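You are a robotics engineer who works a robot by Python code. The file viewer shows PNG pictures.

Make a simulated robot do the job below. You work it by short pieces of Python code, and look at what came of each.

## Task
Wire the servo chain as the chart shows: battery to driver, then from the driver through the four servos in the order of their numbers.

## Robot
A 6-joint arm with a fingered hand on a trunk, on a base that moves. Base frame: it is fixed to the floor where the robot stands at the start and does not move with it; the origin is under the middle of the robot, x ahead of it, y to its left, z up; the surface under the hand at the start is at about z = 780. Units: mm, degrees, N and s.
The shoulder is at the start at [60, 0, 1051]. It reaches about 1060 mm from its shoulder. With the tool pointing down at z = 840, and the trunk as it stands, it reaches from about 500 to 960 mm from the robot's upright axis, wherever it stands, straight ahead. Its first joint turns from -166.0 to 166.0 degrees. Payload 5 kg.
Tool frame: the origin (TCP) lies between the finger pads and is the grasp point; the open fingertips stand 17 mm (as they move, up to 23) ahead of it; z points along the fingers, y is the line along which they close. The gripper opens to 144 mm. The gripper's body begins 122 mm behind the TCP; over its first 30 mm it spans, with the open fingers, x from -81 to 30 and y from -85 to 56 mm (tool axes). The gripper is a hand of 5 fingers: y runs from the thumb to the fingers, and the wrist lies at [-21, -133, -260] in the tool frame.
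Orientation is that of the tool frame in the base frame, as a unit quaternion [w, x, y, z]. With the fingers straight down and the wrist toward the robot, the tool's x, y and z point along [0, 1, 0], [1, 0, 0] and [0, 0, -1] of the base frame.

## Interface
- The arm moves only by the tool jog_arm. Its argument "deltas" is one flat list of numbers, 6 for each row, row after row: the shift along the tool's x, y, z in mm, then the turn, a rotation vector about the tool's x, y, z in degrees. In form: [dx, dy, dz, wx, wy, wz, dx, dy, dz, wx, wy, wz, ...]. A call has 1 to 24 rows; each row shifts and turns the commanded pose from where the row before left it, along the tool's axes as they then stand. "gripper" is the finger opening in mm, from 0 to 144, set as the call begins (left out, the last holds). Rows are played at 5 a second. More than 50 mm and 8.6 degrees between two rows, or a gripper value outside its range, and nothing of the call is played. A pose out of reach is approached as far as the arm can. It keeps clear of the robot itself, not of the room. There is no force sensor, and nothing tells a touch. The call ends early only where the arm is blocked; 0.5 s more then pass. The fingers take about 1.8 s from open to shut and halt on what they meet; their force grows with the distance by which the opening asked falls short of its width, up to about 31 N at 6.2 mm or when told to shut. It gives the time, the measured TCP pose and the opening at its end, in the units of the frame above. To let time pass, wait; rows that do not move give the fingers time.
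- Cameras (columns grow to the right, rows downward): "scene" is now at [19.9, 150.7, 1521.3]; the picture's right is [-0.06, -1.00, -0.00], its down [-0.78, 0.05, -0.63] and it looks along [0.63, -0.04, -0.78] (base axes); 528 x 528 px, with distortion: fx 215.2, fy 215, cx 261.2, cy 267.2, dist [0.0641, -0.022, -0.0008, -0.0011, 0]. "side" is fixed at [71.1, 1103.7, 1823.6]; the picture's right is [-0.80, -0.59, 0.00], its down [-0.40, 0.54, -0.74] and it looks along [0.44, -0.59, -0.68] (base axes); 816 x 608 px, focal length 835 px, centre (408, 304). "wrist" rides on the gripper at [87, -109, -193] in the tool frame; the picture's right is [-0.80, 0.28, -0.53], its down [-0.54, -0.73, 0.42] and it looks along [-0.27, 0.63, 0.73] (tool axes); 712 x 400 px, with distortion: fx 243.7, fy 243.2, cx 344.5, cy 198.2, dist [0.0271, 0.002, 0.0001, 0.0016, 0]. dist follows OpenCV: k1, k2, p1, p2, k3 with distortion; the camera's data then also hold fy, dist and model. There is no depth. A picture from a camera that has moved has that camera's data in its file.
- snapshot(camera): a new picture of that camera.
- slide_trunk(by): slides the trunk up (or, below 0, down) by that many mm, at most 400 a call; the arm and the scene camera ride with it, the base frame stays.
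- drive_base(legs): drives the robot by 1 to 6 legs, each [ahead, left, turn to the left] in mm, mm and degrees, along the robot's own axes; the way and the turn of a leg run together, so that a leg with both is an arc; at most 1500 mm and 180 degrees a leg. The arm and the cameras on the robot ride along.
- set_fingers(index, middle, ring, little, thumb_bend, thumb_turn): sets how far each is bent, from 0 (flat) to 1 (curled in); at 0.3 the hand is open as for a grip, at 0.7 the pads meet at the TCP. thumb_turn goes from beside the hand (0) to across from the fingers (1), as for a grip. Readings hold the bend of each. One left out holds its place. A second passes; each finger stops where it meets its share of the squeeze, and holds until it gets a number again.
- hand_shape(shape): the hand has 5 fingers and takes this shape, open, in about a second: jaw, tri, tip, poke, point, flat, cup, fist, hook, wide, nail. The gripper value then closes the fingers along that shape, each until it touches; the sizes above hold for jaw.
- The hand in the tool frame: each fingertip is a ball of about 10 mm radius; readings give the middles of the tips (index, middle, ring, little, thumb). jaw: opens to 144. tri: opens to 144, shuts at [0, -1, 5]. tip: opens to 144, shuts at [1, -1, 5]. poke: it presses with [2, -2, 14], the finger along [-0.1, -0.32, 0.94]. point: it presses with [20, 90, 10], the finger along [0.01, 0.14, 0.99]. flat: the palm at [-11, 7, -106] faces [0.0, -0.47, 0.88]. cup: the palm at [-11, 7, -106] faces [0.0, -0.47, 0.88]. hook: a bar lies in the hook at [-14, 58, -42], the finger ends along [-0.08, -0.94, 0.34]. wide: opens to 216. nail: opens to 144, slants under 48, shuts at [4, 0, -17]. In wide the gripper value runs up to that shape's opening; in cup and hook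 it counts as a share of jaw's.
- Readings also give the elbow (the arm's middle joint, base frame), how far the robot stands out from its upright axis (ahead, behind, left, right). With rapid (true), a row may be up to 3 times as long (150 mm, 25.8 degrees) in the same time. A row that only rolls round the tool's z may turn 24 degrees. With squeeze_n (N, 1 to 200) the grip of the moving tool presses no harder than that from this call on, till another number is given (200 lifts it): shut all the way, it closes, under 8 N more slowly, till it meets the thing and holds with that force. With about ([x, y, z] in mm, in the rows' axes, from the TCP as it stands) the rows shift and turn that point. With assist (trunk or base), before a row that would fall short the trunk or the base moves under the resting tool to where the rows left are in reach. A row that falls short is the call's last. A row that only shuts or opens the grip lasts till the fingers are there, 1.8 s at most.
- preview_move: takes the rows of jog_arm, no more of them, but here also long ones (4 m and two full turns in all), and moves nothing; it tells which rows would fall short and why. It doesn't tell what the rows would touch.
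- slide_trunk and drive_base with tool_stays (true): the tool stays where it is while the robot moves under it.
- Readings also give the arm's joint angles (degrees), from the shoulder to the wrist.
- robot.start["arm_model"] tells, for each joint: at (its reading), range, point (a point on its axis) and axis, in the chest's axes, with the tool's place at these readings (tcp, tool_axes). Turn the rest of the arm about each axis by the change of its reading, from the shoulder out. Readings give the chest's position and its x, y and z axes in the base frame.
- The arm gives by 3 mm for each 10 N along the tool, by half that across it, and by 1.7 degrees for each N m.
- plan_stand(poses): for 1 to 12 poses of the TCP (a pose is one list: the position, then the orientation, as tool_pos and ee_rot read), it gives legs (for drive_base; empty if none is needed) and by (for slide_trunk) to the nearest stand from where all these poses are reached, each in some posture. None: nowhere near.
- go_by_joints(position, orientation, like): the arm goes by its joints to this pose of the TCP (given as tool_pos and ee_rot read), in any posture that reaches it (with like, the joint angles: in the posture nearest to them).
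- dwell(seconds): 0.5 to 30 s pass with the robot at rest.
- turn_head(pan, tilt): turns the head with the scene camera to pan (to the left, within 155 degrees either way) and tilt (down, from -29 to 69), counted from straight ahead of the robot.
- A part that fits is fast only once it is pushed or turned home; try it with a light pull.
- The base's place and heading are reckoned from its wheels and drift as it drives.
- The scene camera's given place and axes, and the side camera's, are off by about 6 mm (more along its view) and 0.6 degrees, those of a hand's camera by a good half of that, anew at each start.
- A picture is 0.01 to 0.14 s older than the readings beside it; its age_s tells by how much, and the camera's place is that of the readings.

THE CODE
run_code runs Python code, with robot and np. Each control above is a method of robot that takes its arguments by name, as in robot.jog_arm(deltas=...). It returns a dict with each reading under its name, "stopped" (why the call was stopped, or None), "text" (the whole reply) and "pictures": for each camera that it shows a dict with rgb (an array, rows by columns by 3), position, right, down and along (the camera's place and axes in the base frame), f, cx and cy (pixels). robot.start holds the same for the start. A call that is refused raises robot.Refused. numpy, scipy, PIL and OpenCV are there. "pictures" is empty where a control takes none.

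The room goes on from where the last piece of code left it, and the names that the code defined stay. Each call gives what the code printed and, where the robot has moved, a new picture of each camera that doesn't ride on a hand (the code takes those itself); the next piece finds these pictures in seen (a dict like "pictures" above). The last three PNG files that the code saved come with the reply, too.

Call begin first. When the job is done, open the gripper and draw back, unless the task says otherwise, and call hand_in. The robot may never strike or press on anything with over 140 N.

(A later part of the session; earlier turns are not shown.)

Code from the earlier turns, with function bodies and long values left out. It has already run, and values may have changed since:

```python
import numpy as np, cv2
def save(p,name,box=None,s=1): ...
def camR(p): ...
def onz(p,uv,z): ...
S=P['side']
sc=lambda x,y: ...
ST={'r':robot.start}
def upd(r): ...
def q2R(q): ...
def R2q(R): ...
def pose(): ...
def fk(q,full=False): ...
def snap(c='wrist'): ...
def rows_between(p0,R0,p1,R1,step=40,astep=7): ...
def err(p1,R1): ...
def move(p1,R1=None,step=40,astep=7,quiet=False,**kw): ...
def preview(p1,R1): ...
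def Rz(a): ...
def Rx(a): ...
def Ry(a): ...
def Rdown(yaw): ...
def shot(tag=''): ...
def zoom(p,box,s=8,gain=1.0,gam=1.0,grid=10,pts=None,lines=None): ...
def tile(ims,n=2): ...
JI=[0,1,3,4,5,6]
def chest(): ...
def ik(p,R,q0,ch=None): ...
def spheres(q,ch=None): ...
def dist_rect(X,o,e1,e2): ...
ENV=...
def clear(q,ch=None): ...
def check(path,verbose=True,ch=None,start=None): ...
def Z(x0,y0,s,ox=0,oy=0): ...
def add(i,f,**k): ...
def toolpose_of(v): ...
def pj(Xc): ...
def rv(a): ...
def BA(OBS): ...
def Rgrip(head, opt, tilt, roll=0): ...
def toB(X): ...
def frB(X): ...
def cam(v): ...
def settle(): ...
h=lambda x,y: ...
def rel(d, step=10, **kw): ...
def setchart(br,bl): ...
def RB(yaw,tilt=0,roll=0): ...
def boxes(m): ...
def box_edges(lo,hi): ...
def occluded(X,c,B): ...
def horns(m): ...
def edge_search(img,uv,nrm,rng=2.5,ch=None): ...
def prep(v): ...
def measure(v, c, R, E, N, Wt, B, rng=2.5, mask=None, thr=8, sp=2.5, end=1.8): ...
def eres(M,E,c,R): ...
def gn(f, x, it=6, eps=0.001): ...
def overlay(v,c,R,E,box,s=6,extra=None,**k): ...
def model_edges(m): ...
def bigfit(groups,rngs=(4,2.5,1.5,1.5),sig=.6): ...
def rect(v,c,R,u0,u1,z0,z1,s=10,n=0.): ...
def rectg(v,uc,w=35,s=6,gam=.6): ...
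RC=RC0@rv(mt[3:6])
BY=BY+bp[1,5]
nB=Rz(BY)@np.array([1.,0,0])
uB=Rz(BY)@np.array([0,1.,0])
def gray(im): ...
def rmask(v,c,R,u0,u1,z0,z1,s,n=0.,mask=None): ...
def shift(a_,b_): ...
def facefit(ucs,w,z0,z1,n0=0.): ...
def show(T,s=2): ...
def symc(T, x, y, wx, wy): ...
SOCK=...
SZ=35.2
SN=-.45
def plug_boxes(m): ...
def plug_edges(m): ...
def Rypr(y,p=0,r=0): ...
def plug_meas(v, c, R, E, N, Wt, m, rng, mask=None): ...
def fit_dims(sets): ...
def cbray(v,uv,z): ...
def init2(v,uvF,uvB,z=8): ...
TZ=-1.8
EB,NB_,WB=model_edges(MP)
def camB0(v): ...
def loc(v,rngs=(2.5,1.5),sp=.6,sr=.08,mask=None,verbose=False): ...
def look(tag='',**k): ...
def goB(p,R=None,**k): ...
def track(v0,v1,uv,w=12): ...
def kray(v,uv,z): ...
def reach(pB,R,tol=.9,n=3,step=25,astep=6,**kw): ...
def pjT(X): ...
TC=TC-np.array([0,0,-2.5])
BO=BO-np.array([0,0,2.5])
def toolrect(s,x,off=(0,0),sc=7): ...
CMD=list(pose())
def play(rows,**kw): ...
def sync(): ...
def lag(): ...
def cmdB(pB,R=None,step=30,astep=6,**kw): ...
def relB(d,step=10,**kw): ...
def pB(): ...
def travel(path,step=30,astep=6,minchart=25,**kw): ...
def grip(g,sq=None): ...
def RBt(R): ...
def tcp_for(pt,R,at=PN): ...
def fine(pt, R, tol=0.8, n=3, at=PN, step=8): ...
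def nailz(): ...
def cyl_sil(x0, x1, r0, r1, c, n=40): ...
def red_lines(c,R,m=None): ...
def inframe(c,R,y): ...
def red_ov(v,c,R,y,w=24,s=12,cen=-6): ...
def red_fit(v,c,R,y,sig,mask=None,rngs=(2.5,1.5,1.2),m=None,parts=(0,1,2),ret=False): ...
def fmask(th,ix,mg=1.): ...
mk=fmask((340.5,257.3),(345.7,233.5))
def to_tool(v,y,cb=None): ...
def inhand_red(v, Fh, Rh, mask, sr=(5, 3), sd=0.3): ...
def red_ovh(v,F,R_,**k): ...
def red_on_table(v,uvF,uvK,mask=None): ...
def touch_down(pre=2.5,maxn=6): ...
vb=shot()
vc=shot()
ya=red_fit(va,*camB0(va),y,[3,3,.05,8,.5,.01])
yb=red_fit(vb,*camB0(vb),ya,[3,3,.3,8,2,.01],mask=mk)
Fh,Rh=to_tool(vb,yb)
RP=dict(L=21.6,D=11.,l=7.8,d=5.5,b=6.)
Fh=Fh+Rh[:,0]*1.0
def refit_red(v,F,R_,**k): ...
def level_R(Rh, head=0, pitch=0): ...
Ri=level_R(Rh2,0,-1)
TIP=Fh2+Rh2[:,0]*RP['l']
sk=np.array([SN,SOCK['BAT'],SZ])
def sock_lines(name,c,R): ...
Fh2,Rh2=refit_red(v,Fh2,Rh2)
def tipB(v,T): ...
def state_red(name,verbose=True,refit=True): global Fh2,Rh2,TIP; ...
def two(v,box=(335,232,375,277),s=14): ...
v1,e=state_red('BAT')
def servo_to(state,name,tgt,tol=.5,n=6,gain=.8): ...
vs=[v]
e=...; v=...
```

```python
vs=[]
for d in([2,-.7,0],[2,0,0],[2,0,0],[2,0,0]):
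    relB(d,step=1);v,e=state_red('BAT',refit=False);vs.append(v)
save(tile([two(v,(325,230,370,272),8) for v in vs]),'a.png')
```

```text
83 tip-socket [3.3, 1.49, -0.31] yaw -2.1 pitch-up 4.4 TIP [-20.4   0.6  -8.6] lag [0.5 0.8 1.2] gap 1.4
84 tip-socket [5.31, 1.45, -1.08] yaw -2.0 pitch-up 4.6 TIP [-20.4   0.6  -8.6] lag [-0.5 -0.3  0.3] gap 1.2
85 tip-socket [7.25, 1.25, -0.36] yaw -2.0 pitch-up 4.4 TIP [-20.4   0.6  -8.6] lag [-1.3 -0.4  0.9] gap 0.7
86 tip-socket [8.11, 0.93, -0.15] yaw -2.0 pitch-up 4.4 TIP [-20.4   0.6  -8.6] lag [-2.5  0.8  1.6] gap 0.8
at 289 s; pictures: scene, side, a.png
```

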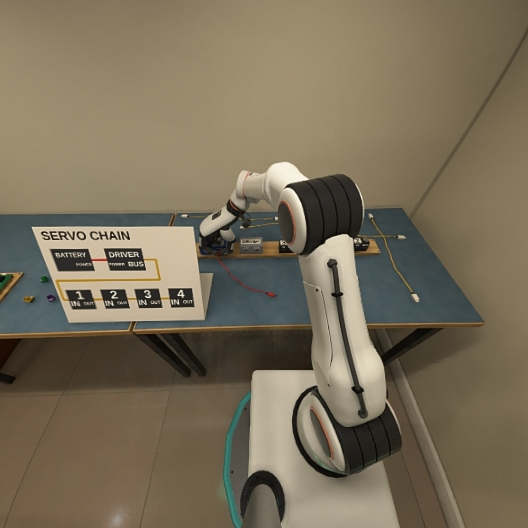

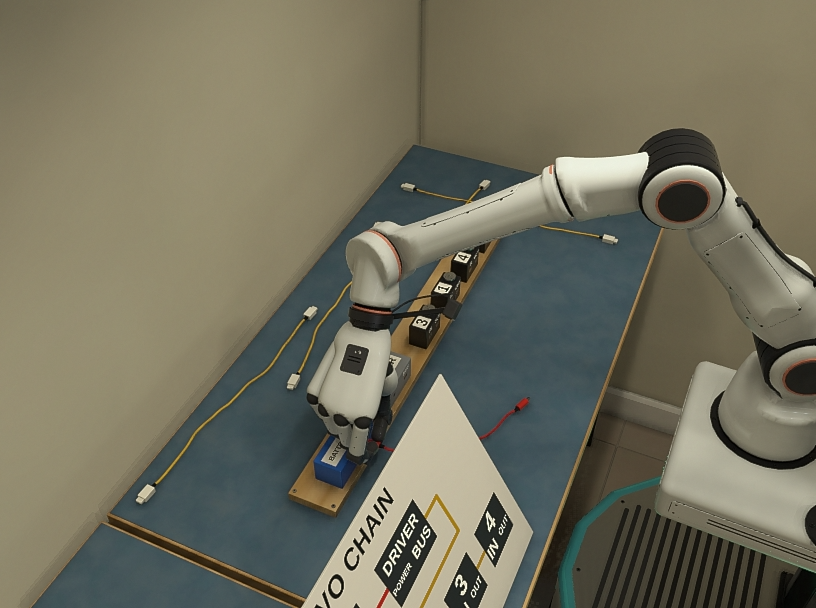

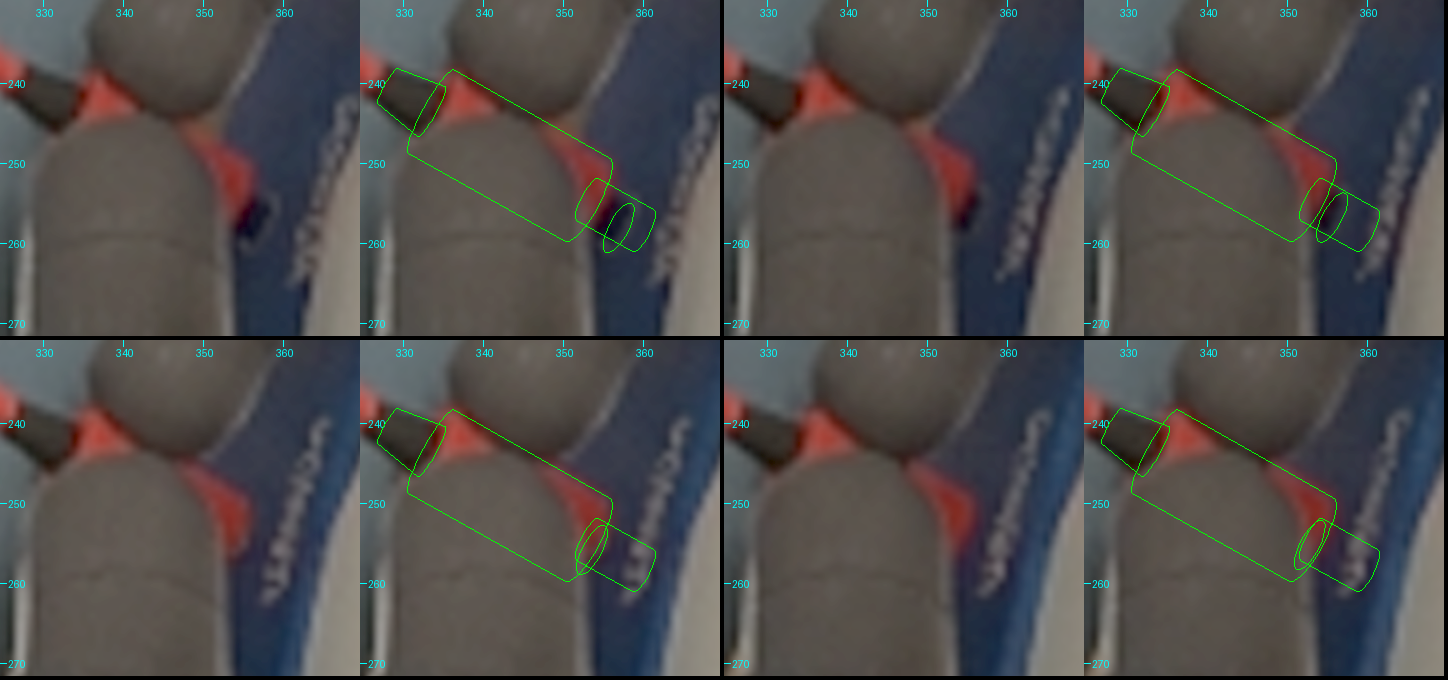

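```python
vs=[]
for d in([2,0,0],[2,0,0],[-4,0,0],[-2.5,0,0]):
    relB(d,step=1);v,e=state_red('BAT',refit=False);vs.append(v)
save(tile([two(v,(325,230,370,272),8) for v in vs]),'a.png')
```

```text
87 tip-socket [9.19, 1.15, -0.63] yaw -2.1 pitch-up 4.5 TIP [-20.4   0.6  -8.6] lag [-2.6 -0.5  0.2] gap 0.8
88 tip-socket [9.26, 1.6, -0.36] yaw -2.0 pitch-up 4.5 TIP [-20.4   0.6  -8.6] lag [-4.8 -0.4  1.4] gap 0.8
89 tip-socket [9.29, 1.46, -0.33] yaw -2.3 pitch-up 4.5 TIP [-20.4   0.6  -8.6] lag [-0.9 -0.5  1.5] gap 0.8
90 tip-socket [9.13, 0.88, -0.59] yaw -2.4 pitch-up 4.4 TIP [-20.4   0.6  -8.6] lag [2.3 0.  1.3] gap 0.8
at 294 s; pictures: scene, side, a.png
```

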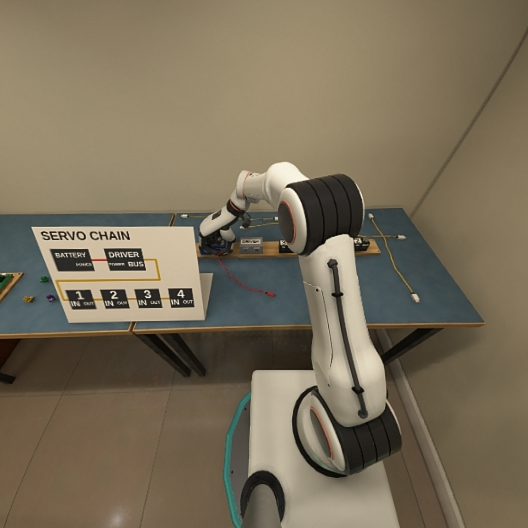

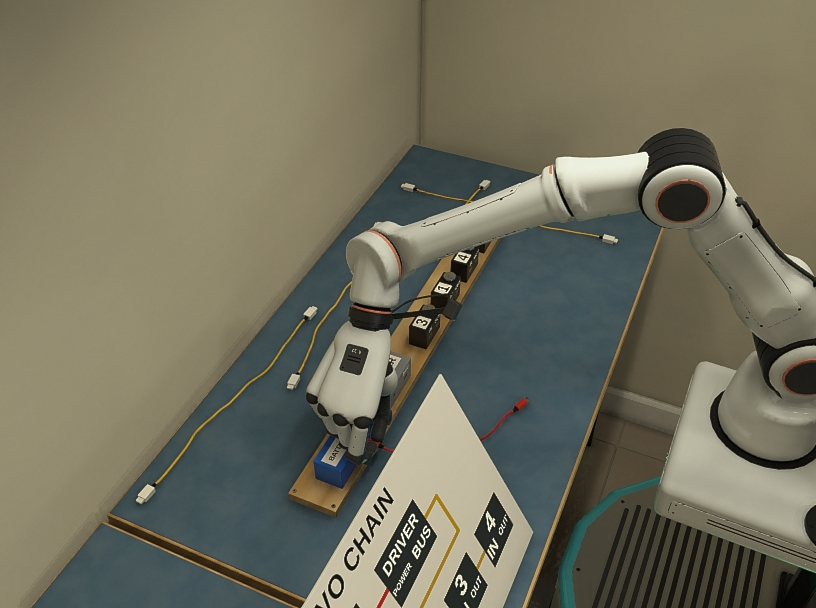

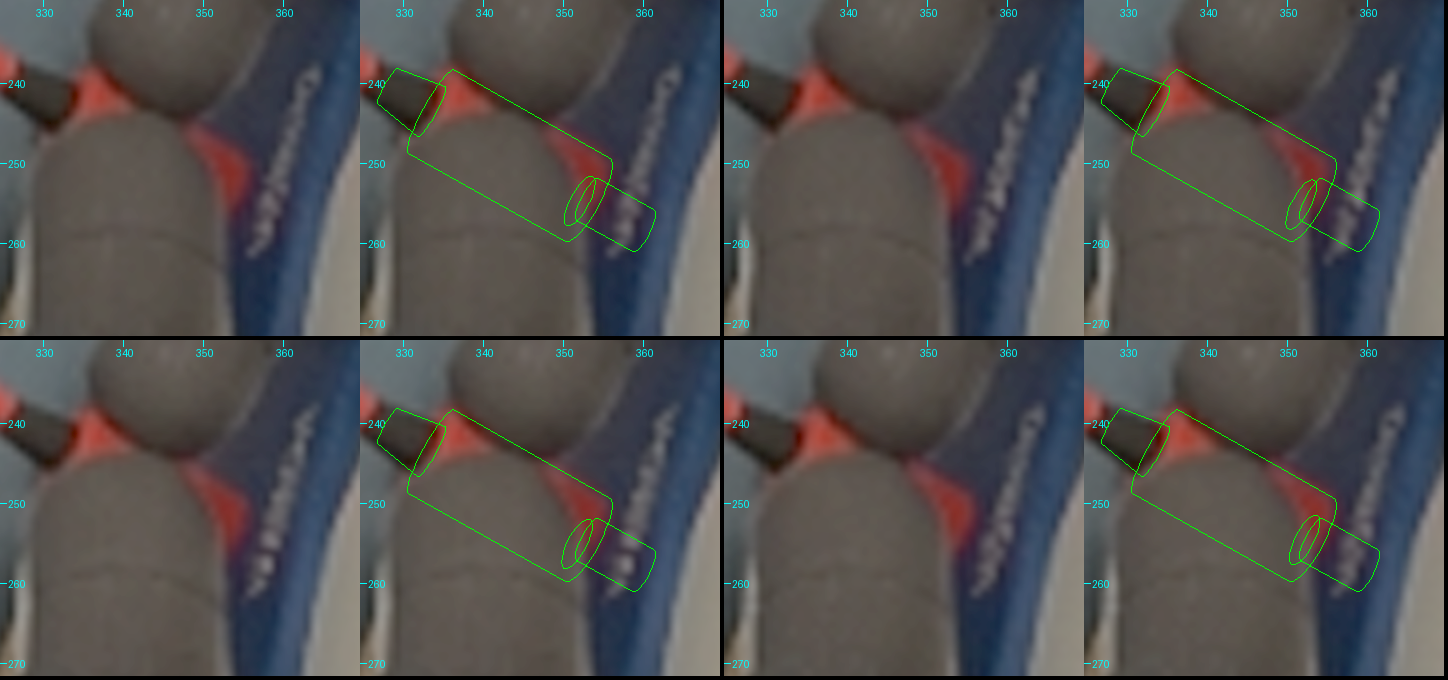

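```python
relB([2.5,0,0],step=1);settle();print(grip(26));va=look(mask=mk)
relB([-3,0,30],step=6);relB([0,0,30],step=10)
travel([([-20,470,90],RB(40,0)),([10,450,85],RB(15,0,10))]);v=look('insp',mask=fmask((337,266),(351,226),2),verbose=True)
def red_seat(v,name,mask=None):
    y=red_fit(v,*v['cb'],[SN,SOCK[name],SZ,0,0,0],[2,.7,.3,3,1,.01],mask=mask,parts=(0,2));print(name,'front at',np.round(y-[SN,SOCK[name],SZ,0,0,0],2).tolist());return y
y=red_seat(v,'BAT');u0,v0=pj((y[:3]-v['cb'][0])@v['cb'][1])
save(tile([zoom(va,(315,220,375,280),9,gam=.6),zoom(v,(u0-35,v0-25,u0+25,v0+35),9,gam=.6),red_ov(v,*v['cb'],y,w=30,s=9)],3),'a.png');save(v,'b.png',None,2)
```

```text
19.6
at [ 13.7 448.8  85.9] lag [ 3.7 -1.2  0.9] q [-22.   15.9 100.3 -15.8  42.8  -2.2]
loc 689 med 0.27 [-0.31, -0.18, -1.32, -0.07, 0.07, 0.06] tcp [12.86, 448.53, 84.08]
BAT front at [-1.84, 0.18, -0.07, 2.27, -0.3, 0.0]
at 305 s; pictures: scene, side, a.png, b.png
```

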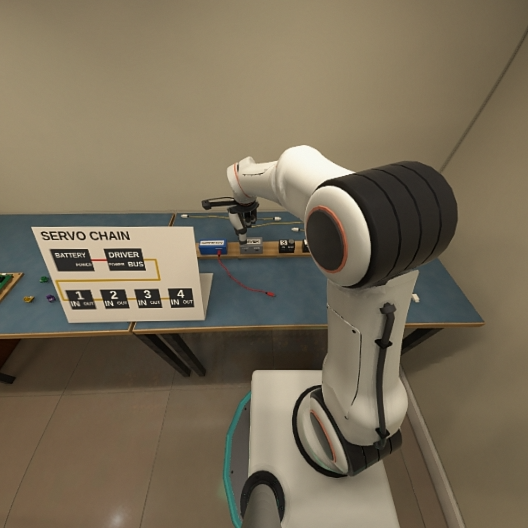

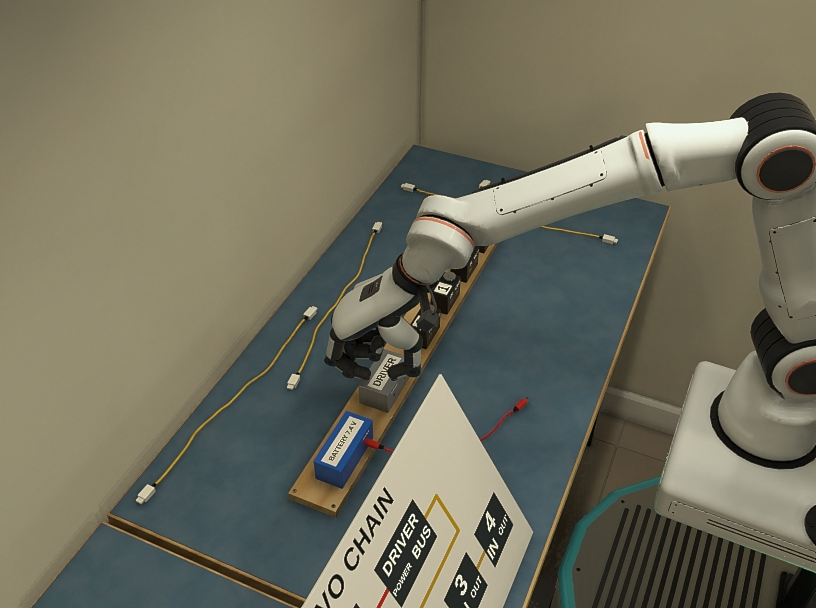

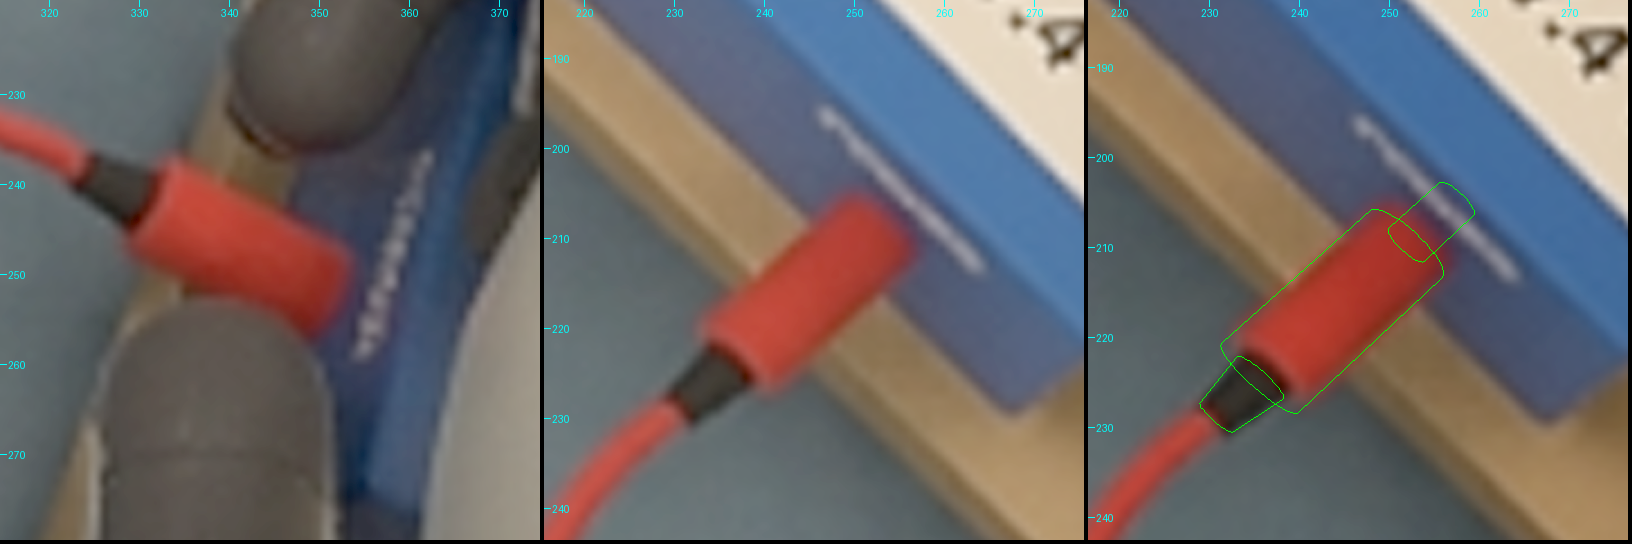

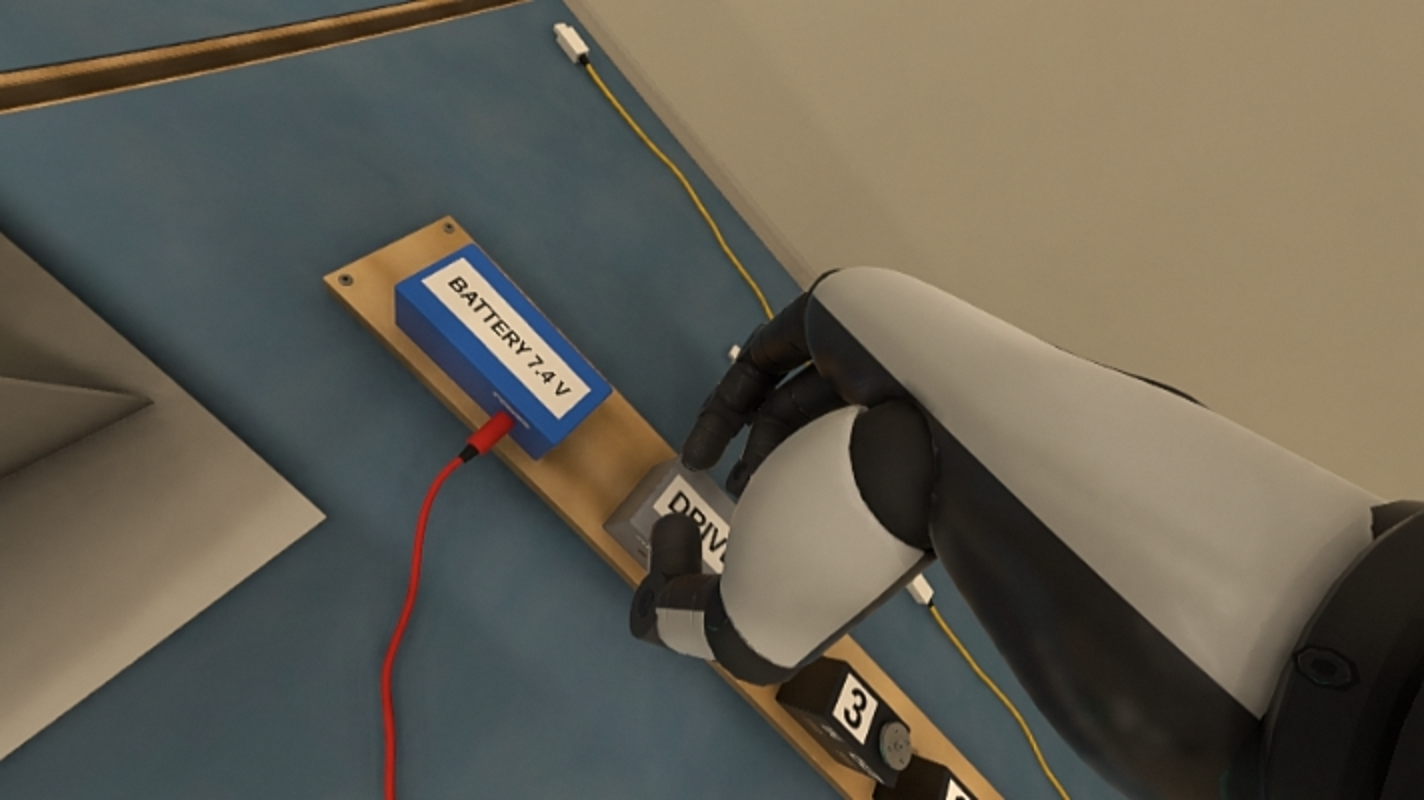

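```python
MO=fmask((337,266),(351,226),3)
travel([([112,440,80],RB(0,0,0))]);v=look('insp',mask=MO,verbose=True);print(v['cb'][0])
def toprect(v,u,z=SZ,w=22,s=12,n0=-40,n1=12,gam=.6):
    c,R=v['cb'];U,Nn=np.meshgrid(np.arange(u+w,u-w,-1/s),np.arange(n1,n0,-1/s));uv=pj((np.stack([Nn,U,U*0+z],-1)-c)@R).astype(np.float32)
    im=(255*(cv2.remap(v['rgb'],uv[...,0],uv[...,1],cv2.INTER_CUBIC)/255.)**gam).astype(np.uint8).copy()
    for n in(0,-22): im[int((n1-n)*s),::8]=(0,255,0)
    im[::8,int(w*s)]=(0,255,0);return im
save(toprect(v,SOCK['BAT'],s=14),'a.png')
```

```text
at [113.8 439.3  81.8] lag [ 1.8 -0.7  1.8] q [-21.5  24.2  92.1 -33.5  35.5  28.7]
loc 558 med 0.40 [0.11, -0.29, -1.68, -0.04, 0.08, -0.16] tcp [113.2, 438.93, 79.14]
[  5.1 526.5 272.9]
at 307 s; pictures: scene, side, a.png
```

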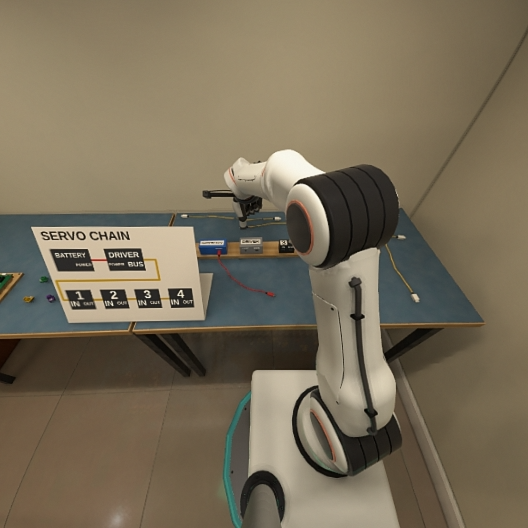

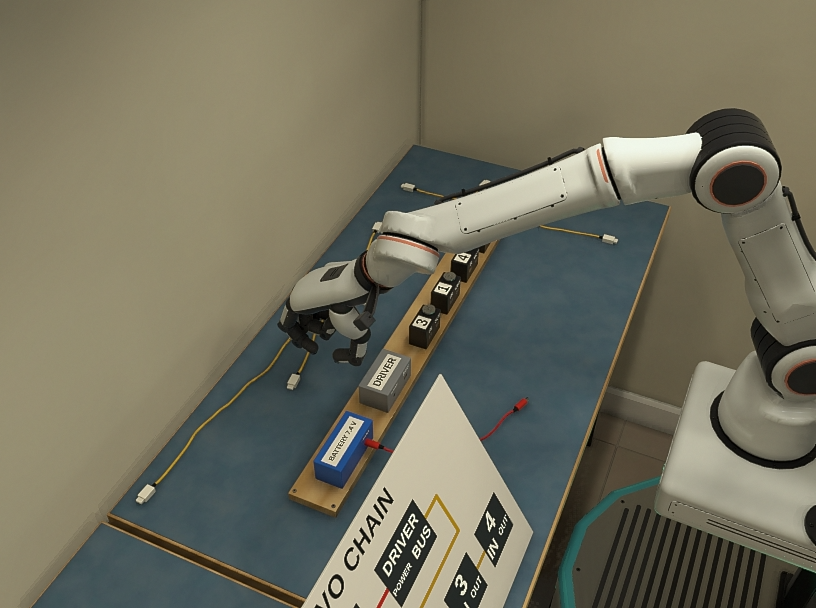

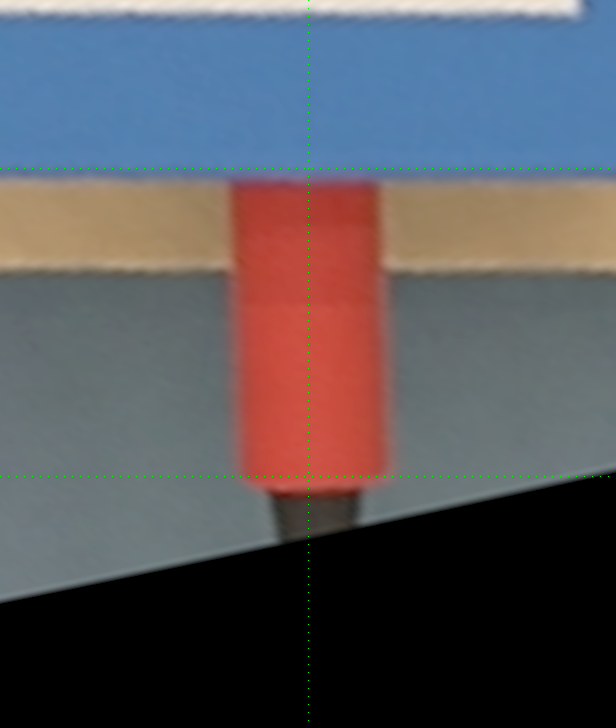

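```python
def reloc(mask=None,verbose=True):
    global BO,BY,nB,uB
    v=look('reloc',mask=MO if mask is None else mask,rngs=(8,5,3,2,1.5),sp=[8,8,.6],sr=[.08,.08,1.],verbose=verbose)
    p,R=toolpose_of(v);pb,Rb=v['tb'];Rw=R@Rb.T;BY=np.degrees(np.arctan2(Rw[1,0],Rw[0,0]));o=p-Rz(BY)@pb;BO=np.array([o[0],o[1],BO[2]])
    nB=Rz(BY)@np.array([1.,0,0]);uB=Rz(BY)@np.array([0,1.,0]);setenv();print('board',BO,round(BY,2),'base at',toB(ST['r']['chest position']));return v
CHART=[[-278,561,2],[-278,984,2]]
def setenv():
    setchart(*CHART);ENV['wallB']=(frB([294,0,0]),-nB);ENV['wallR']=(frB([0,-400,0]),uB)
def drive_to(n,u):
    r=ST['r'];d=frB([n,u,0])[:2]-np.array(r['chest position'][:2]);hd=r['robot x, y, heading'][2];d=Rz(-hd)[:2,:2]@d
    r=upd(robot.drive_base(legs=[[float(d[0]),float(d[1]),0.]]));settle();sync();print('base',toB(ST['r']['chest position']),'tool',pB())
setenv()
travel([([40,300,110],RB(15,0,0))]);drive_to(-720,222)
v=reloc()
print(toB(onz(S,(521,404),784)),toB(onz(S,(505,417),782)))
save(overlay(v,*v['cb'],EB,(0,0,712,400),1.8),'a.png')
```

```text
at [ 43.4 298.8 109.3] lag [ 3.4 -1.2 -0.7] q [ -3.9   8.4 109.2   8.8  31.3 -33.1]
base [-720.3  222.1  181.8] tool [-64.4 296.3 108.8]
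loc 877 med 0.11 [-0.13, -0.25, -0.13, 0.02, 0.06, 0.11] tcp [-65.6, 296.61, 109.13]
board [707.   -8.4 780.1] 12.61 base at [-720.5  221.   181.8]
[-185.4  335.7    3.9] [-170.1  370.5    1.9]
at 312 s; pictures: scene, side, a.png
```

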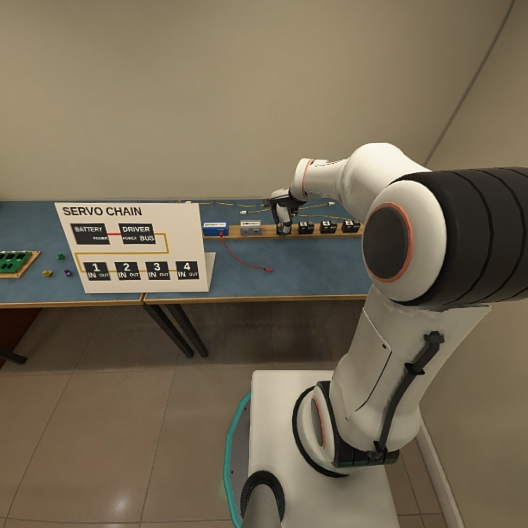

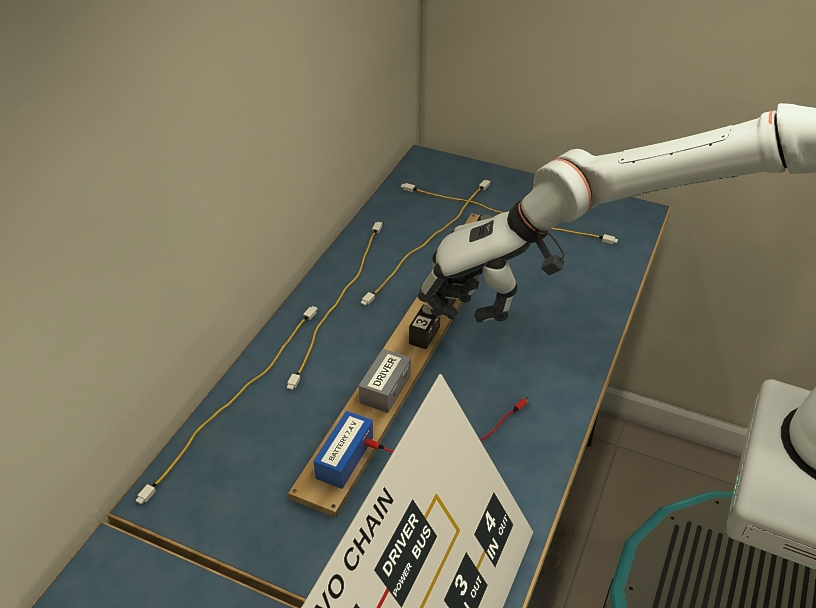

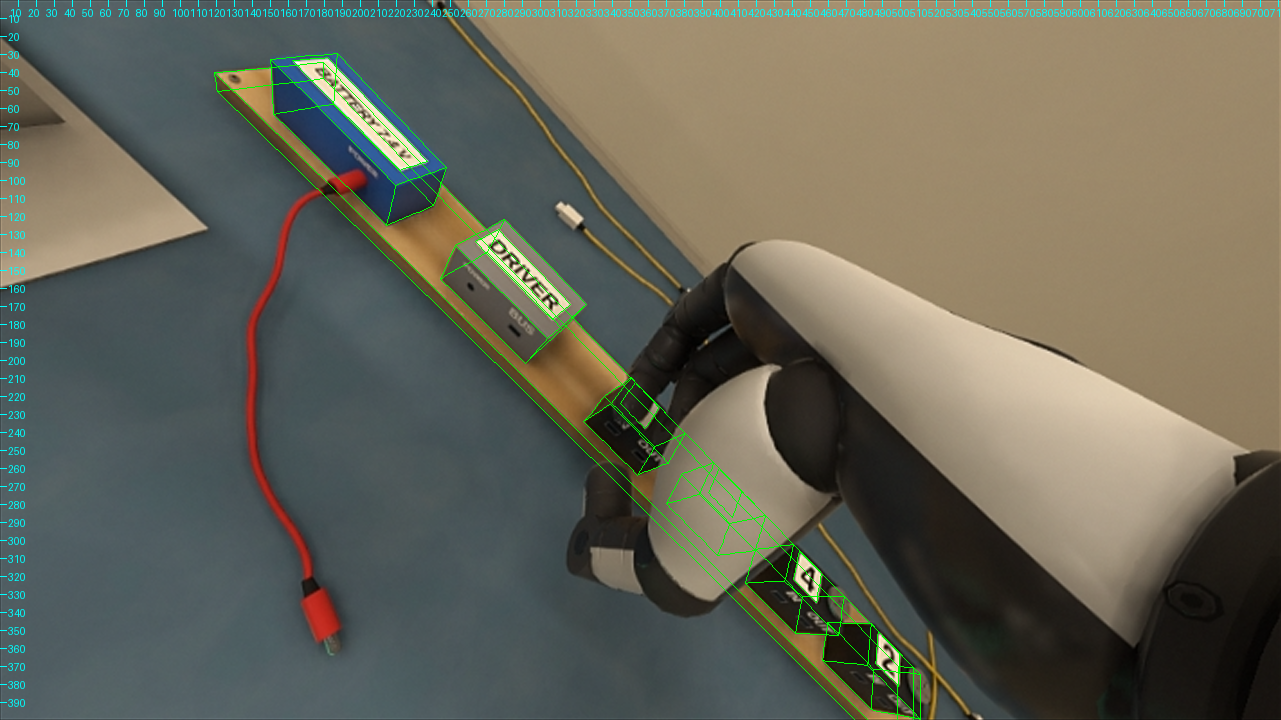

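```python
y=red_on_table(v,(182,353),(174,328));print(y)
dv=Rz(y[3])@np.array([1.,0,0]);G=y[:3]-dv*13.5;Rg=RB(y[3]+90,-2)
grip(24)
travel([(tcp_for([G[0],G[1],60],Rg),Rg),(tcp_for([G[0],G[1],16],Rg),Rg)]);v=shot()
y=red_fit(v,*camB0(v),y,[3,3,.05,8,.5,.01],mask=MO,rngs=(4,2.5,1.5));print(y)
dv=Rz(y[3])@np.array([1.,0,0]);G=y[:3]-dv*13.5;Rg=RB(y[3]+90,-2)
print(fine([G[0],G[1],TZ+7],Rg));touch_down();va=shot()
print(grip(0,20),ST['r']['fingertips']);vb=shot()
relB([0,0,34],step=6);settle();vc=shot();print(ST['r']['finger_gap'],nailz())
ya=red_fit(va,*camB0(va),y,[3,3,.05,8,.5,.01]);yb=red_fit(vb,*camB0(vb),ya,[3,3,.3,8,2,.01],mask=mk);print(ya,yb)
Fh,Rh=to_tool(vb,yb);print(Fh,np.round(Rh,2).tolist())
Fh2,Rh2,y=inhand_red(vc,Fh,Rh,mk);print(y)
save(tile([red_ov(va,*camB0(va),ya),red_ovh(vb,Fh,Rh),red_ovh(vc,Fh,Rh),red_ovh(vc,Fh2,Rh2)]),'a.png')
```

```text
[-188.   331.1    3.7 -110.4   -0.    -0. ]
[[-25.0, -1.0, 129.0, -60.0, 41.0, 70.0], [-25.0, 4.0, 131.0, -67.0, 36.0, 82.0]]
Traceback (most recent call last):
  File "code61", line 5, in <module>
    travel([(tcp_for([G[0],G[1],60],Rg),Rg),(tcp_for([G[0],G[1],16],Rg),Rg)]);v=shot()
    ~~~~~~^^^^^^^^^^^^^^^^^^^^^^^^^^^^^^^^^^^^^^^^^^^^^^^^^^^^^^^^^^^^^^^^^^^
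  File "code43", line 21, in travel
    if bad: print([np.round(x[0][JI]).tolist() for x in o]);raise RuntimeError('path: '+str(bad))
                                                            ^^^^^^^^^^^^^^^^^^^^^^^^^^^^^^^^^^^^^
RuntimeError: path: [(0, np.float64(0.0), 26, {'chart': (113, 18), 'wallR': (545, 20), 'wallB': (309, 3)})]
at 313 s; pictures: scene, side
```

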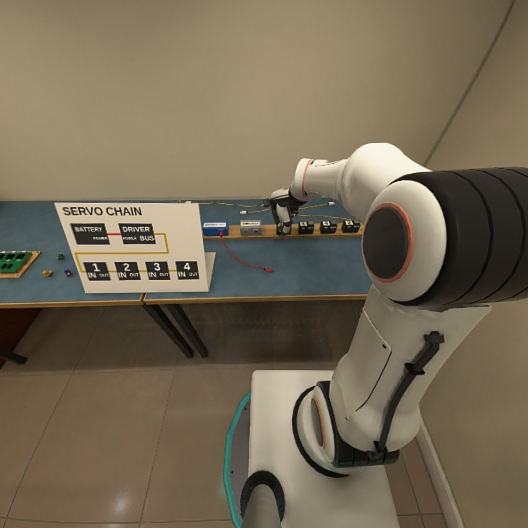

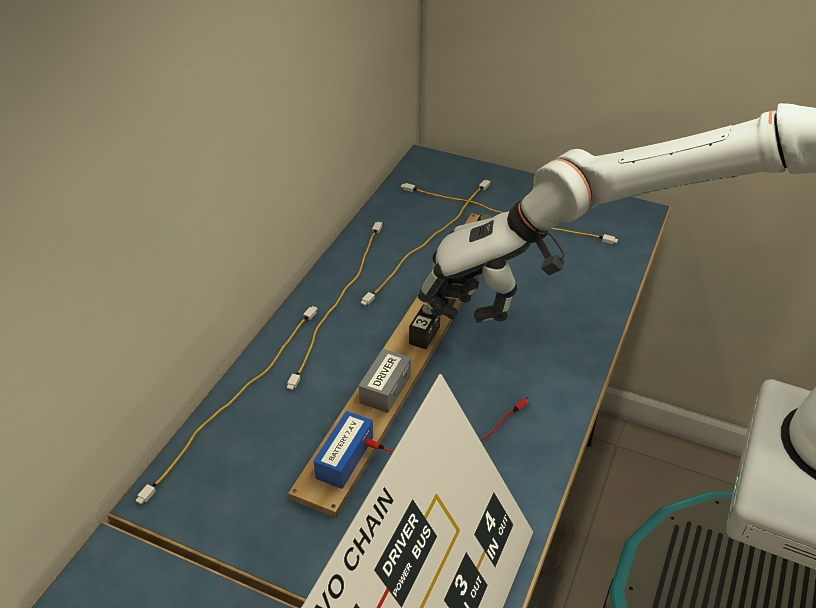

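```python
def travel(path,step=30,astep=6,minchart=25,minwall=5,**kw):
    o=check([(frB(p),R) for p,R in path],verbose=False)
    bad=[(i,round(x[1],1),round(x[2]),x[3]) for i,x in enumerate(o) if x[1]>1 or x[2]>32 or x[3].get('chart',(99,))[0]<minchart or x[3]['wallB'][0]<minwall or x[3]['wallR'][0]<20]
    if bad: print([np.round(x[0][JI]).tolist() for x in o]);raise RuntimeError('path: '+str(bad))
    rows=[];p,R=CMD
    for (p1,R1),x in zip(path,o):
        k=min(1,9/max(x[2],1));rows+=rows_between(p,R,frB(p1),R1,min(step,30*k),min(astep,8*k));p,R=frB(p1),R1
    play(rows,**kw);settle();print('at',pB(),'lag',lag(),'q',np.array(ST['r']['joint angles'])[JI])
relB([0,0,90],step=30);upd(robot.slide_trunk(by=-90));settle();sync();print(pB())
travel([(tcp_for([G[0],G[1],60],Rg),Rg),(tcp_for([G[0],G[1],16],Rg),Rg)]);v=shot()
y=red_fit(v,*camB0(v),y,[3,3,.05,8,.5,.01],mask=MO,rngs=(4,2.5,1.5));print(y)
dv=Rz(y[3])@np.array([1.,0,0]);G=y[:3]-dv*13.5;Rg=RB(y[3]+90,-2)
print(fine([G[0],G[1],TZ+7],Rg));touch_down();va=shot()
print(grip(0,20),ST['r']['fingertips']);vb=shot()
relB([0,0,34],step=6);settle();vc=shot();print(ST['r']['finger_gap'],nailz())
ya=red_fit(va,*camB0(va),y,[3,3,.05,8,.5,.01]);yb=red_fit(vb,*camB0(vb),ya,[3,3,.3,8,2,.01],mask=mk);print(ya,yb)
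Fh,Rh=to_tool(vb,yb);print(Fh,np.round(Rh,2).tolist())
Fh2,Rh2,y=inhand_red(vc,Fh,Rh,mk);print(y)
save(tile([red_ov(va,*camB0(va),ya),red_ovh(vb,Fh,Rh),red_ovh(vc,Fh,Rh),red_ovh(vc,Fh2,Rh2)]),'a.png')
```

```text
[-65.9 297.8 109.6]
at [-182.1  338.1    6.3] lag [ 2.1 -1.9 -3.9] q [-25.1  -4.6 126.1 -55.6  46.2  61.2]
[-187.5  331.3    3.7 -109.8   -0.2   -0. ]
[ 0.2 -0.1  1.3]
down [-181.7  344.4   -1.3] [1.1 0.6 4.2]
8.6 [[5.1, 14.3, -17.5], [-11.3, -6.2, -75.5], [-34.9, -9.7, -85.1], [-51.0, -9.9, -94.0], [3.2, -9.3, -19.5]]
5.7 [-184.4  345.    28.5]
[-188.7  330.6    3.7 -110.4   -0.5   -0. ] [-188.3  330.9    3.7 -107.8    0.1   -0. ]
[-11.3  -2.1 -11.2] [[-1.0, 0.03, -0.03], [0.03, 1.0, 0.0], [0.04, 0.0, -1.0]]
[-0.9  0.2  0.1 -8.1 -1.3  0. ]
at 334 s; pictures: scene, side, a.png
```

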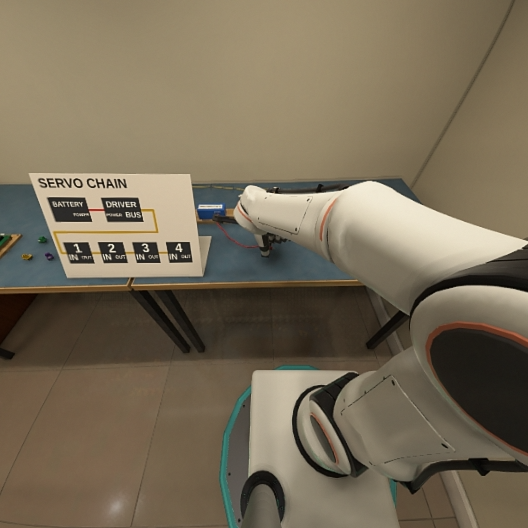

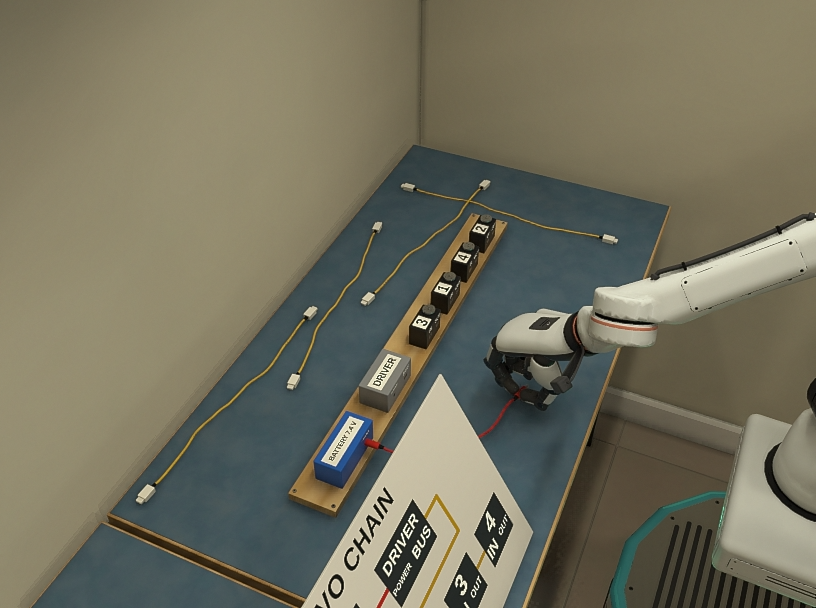

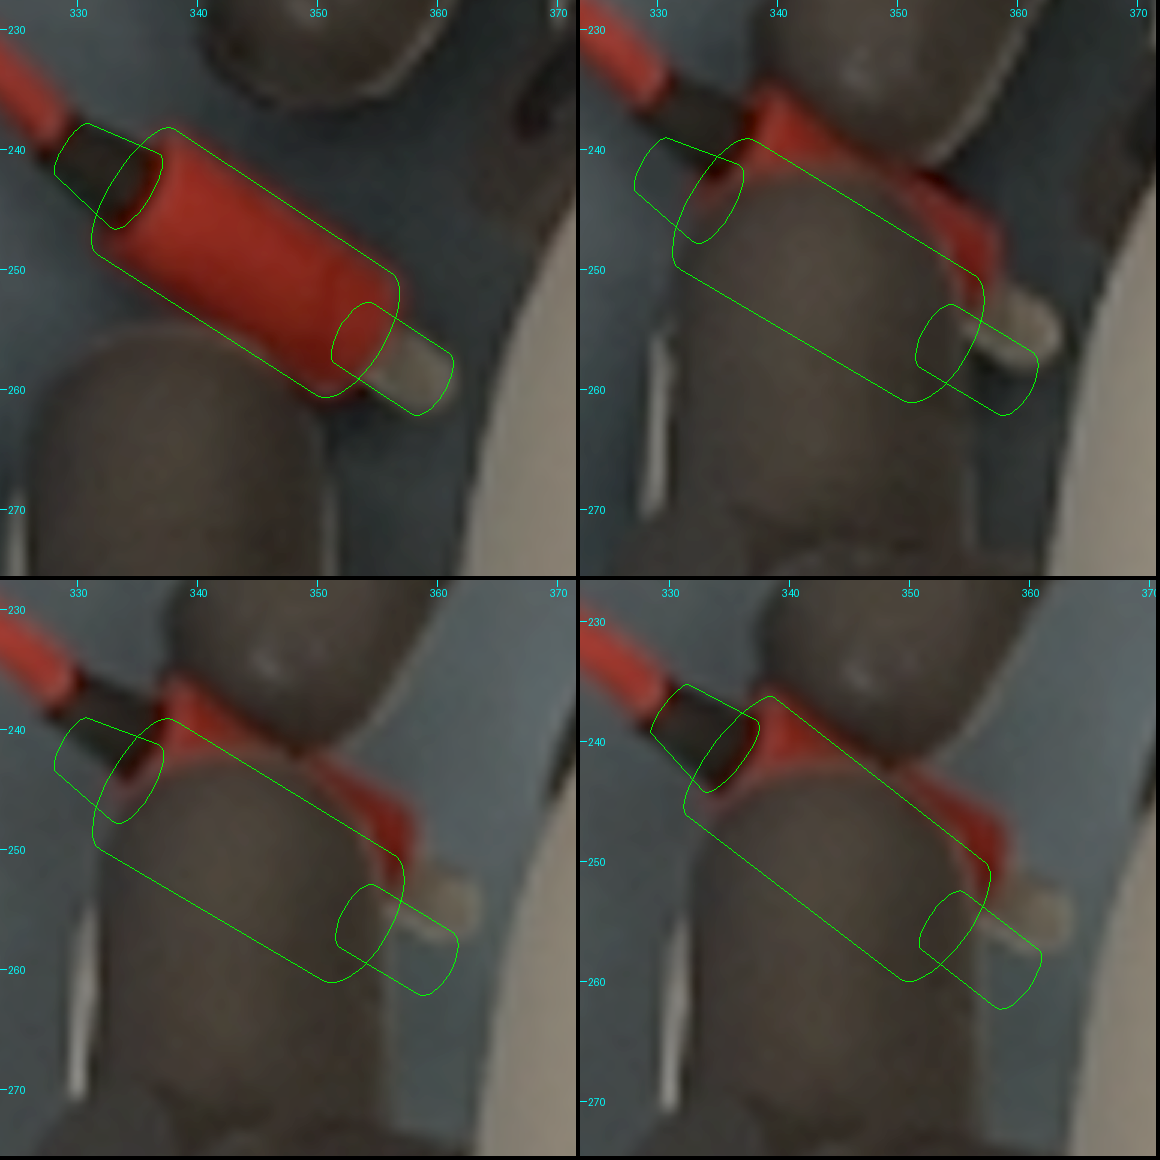

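```python
mk=fmask((343.2,254.3),(347.3,231.2))
y0=ya.copy();y0[:3]+=Rz(ya[3])@np.array([0,4.6,0]);yb=red_fit(vb,*camB0(vb),y0,[3,3,.3,8,2,.01],mask=mk);print(yb)
Fh,Rh=to_tool(vb,yb);print(Fh,np.round(Rh,2).tolist())
Fh2,Rh2,y=inhand_red(vc,Fh+[0,0,1.5],Rh,mk);print(y,Fh2)
ims=[red_ovh(vb,Fh,Rh),red_ovh(vc,Fh2,Rh2)]
travel([([-150,370,40],RB(30)),([-70,425,40],RB(90))],step=15,astep=5);v=shot()
Fh3,Rh3,y=inhand_red(v,Fh2,Rh2,mk);print(y,Fh3,np.round(Rh3,2).tolist(),ST['r']['finger_gap']);ims+=[red_ovh(v,Fh2,Rh2),red_ovh(v,Fh3,Rh3)]
save(tile(ims),'a.png')
```

```text
[-184.   329.9    3.9 -112.    -4.1   -0. ]
[-10.9   2.3 -11.5] [[-1.0, -0.04, 0.04], [-0.04, 1.0, 0.01], [-0.04, 0.01, -1.0]]
[ 0.5  0.6  0.1  1.8 -3.3 -0. ] [-11.4   2.9 -10.1]
at [-70.6 426.7  41.1] lag [-0.6  1.7  1.1] q [  -8.    30.1   76.3   13.7   87.  -120. ]
[ 0.1 -0.8  0.1 -1.7 -2.4  0. ] [-11.5   2.1 -10.3] [[-0.99, -0.04, 0.14], [-0.04, 1.0, 0.01], [-0.14, 0.0, -0.99]] 5.4
at 341 s; pictures: scene, side, a.png
```

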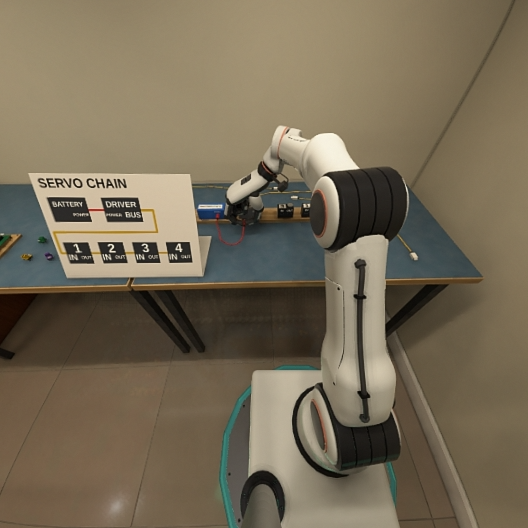

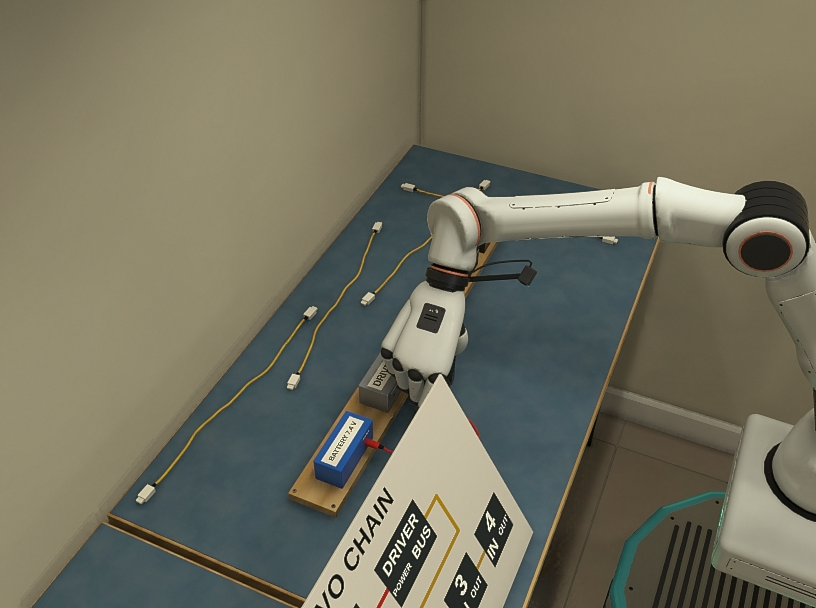

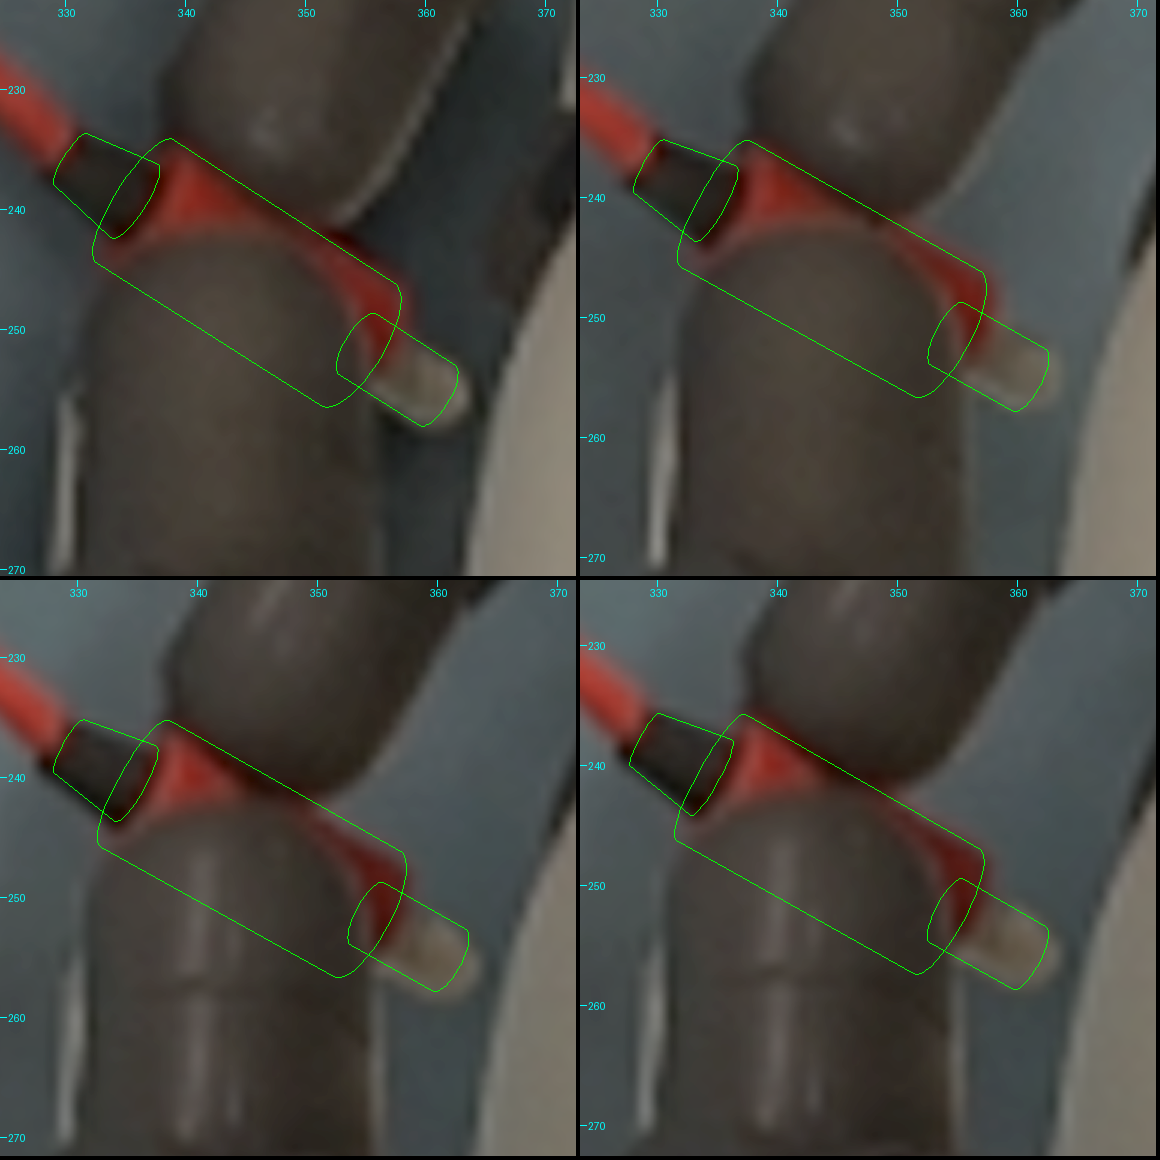

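```python
def slide_depth(F,z): d=F-TC;return TC+d*(z-TC[2])/d[2]
Fh2=slide_depth(Fh3+Rh3[:,0]*.6,-8.5);Rh2=Rh3;TIP=Fh2+Rh2[:,0]*RP['l'];print(Fh2)
Ri=level_R(Rh2,0,-4);sk=np.array([SN,SOCK['DPOW'],SZ])
travel([(tcp_for(sk+[-9,0,2],Ri,TIP),Ri)],step=8)
v,e=servo_to(state_red,'DPOW',[-3,0,0]);vs=[v]
for i in range(3):
    relB([2,0,0],step=1);v,e=state_red('DPOW',refit=False);vs.append(v)
save(tile([two(v,(325,228,370,270),8) for v in vs]),'a.png')
```

```text
[-13.    3.2  -8.5]
at [-31.5 429.   27.4] lag [-0.9  1.2 -1.7] q [  -7.9   42.6   58.2    7.2   98.7 -120.8]
100 tip-socket [-10.14, 0.86, 1.29] yaw -0.1 pitch-up 3.7 TIP [-20.8   2.8  -9.6] lag [-0.8  1.2 -1.7] gap 5.3
101 tip-socket [-3.52, 0.32, 0.48] yaw -0.1 pitch-up 3.7 TIP [-20.8   2.8  -9.6] lag [-0.4  0.9 -0. ] gap 5.3
102 tip-socket [-1.5, 0.9, 0.6] yaw -0.1 pitch-up 3.7 TIP [-20.8   2.8  -9.6] lag [-1.4  1.3  0.6] gap 4.5
103 tip-socket [0.62, 0.67, -0.07] yaw -0.1 pitch-up 3.7 TIP [-20.8   2.8  -9.6] lag [-1.5  1.2 -0.3] gap 4.2
104 tip-socket [2.58, 1.5, -0.62] yaw -0.1 pitch-up 3.8 TIP [-20.8   2.8  -9.6] lag [-0.1  1.7 -1. ] gap 4.0
at 350 s; pictures: scene, side, a.png
```

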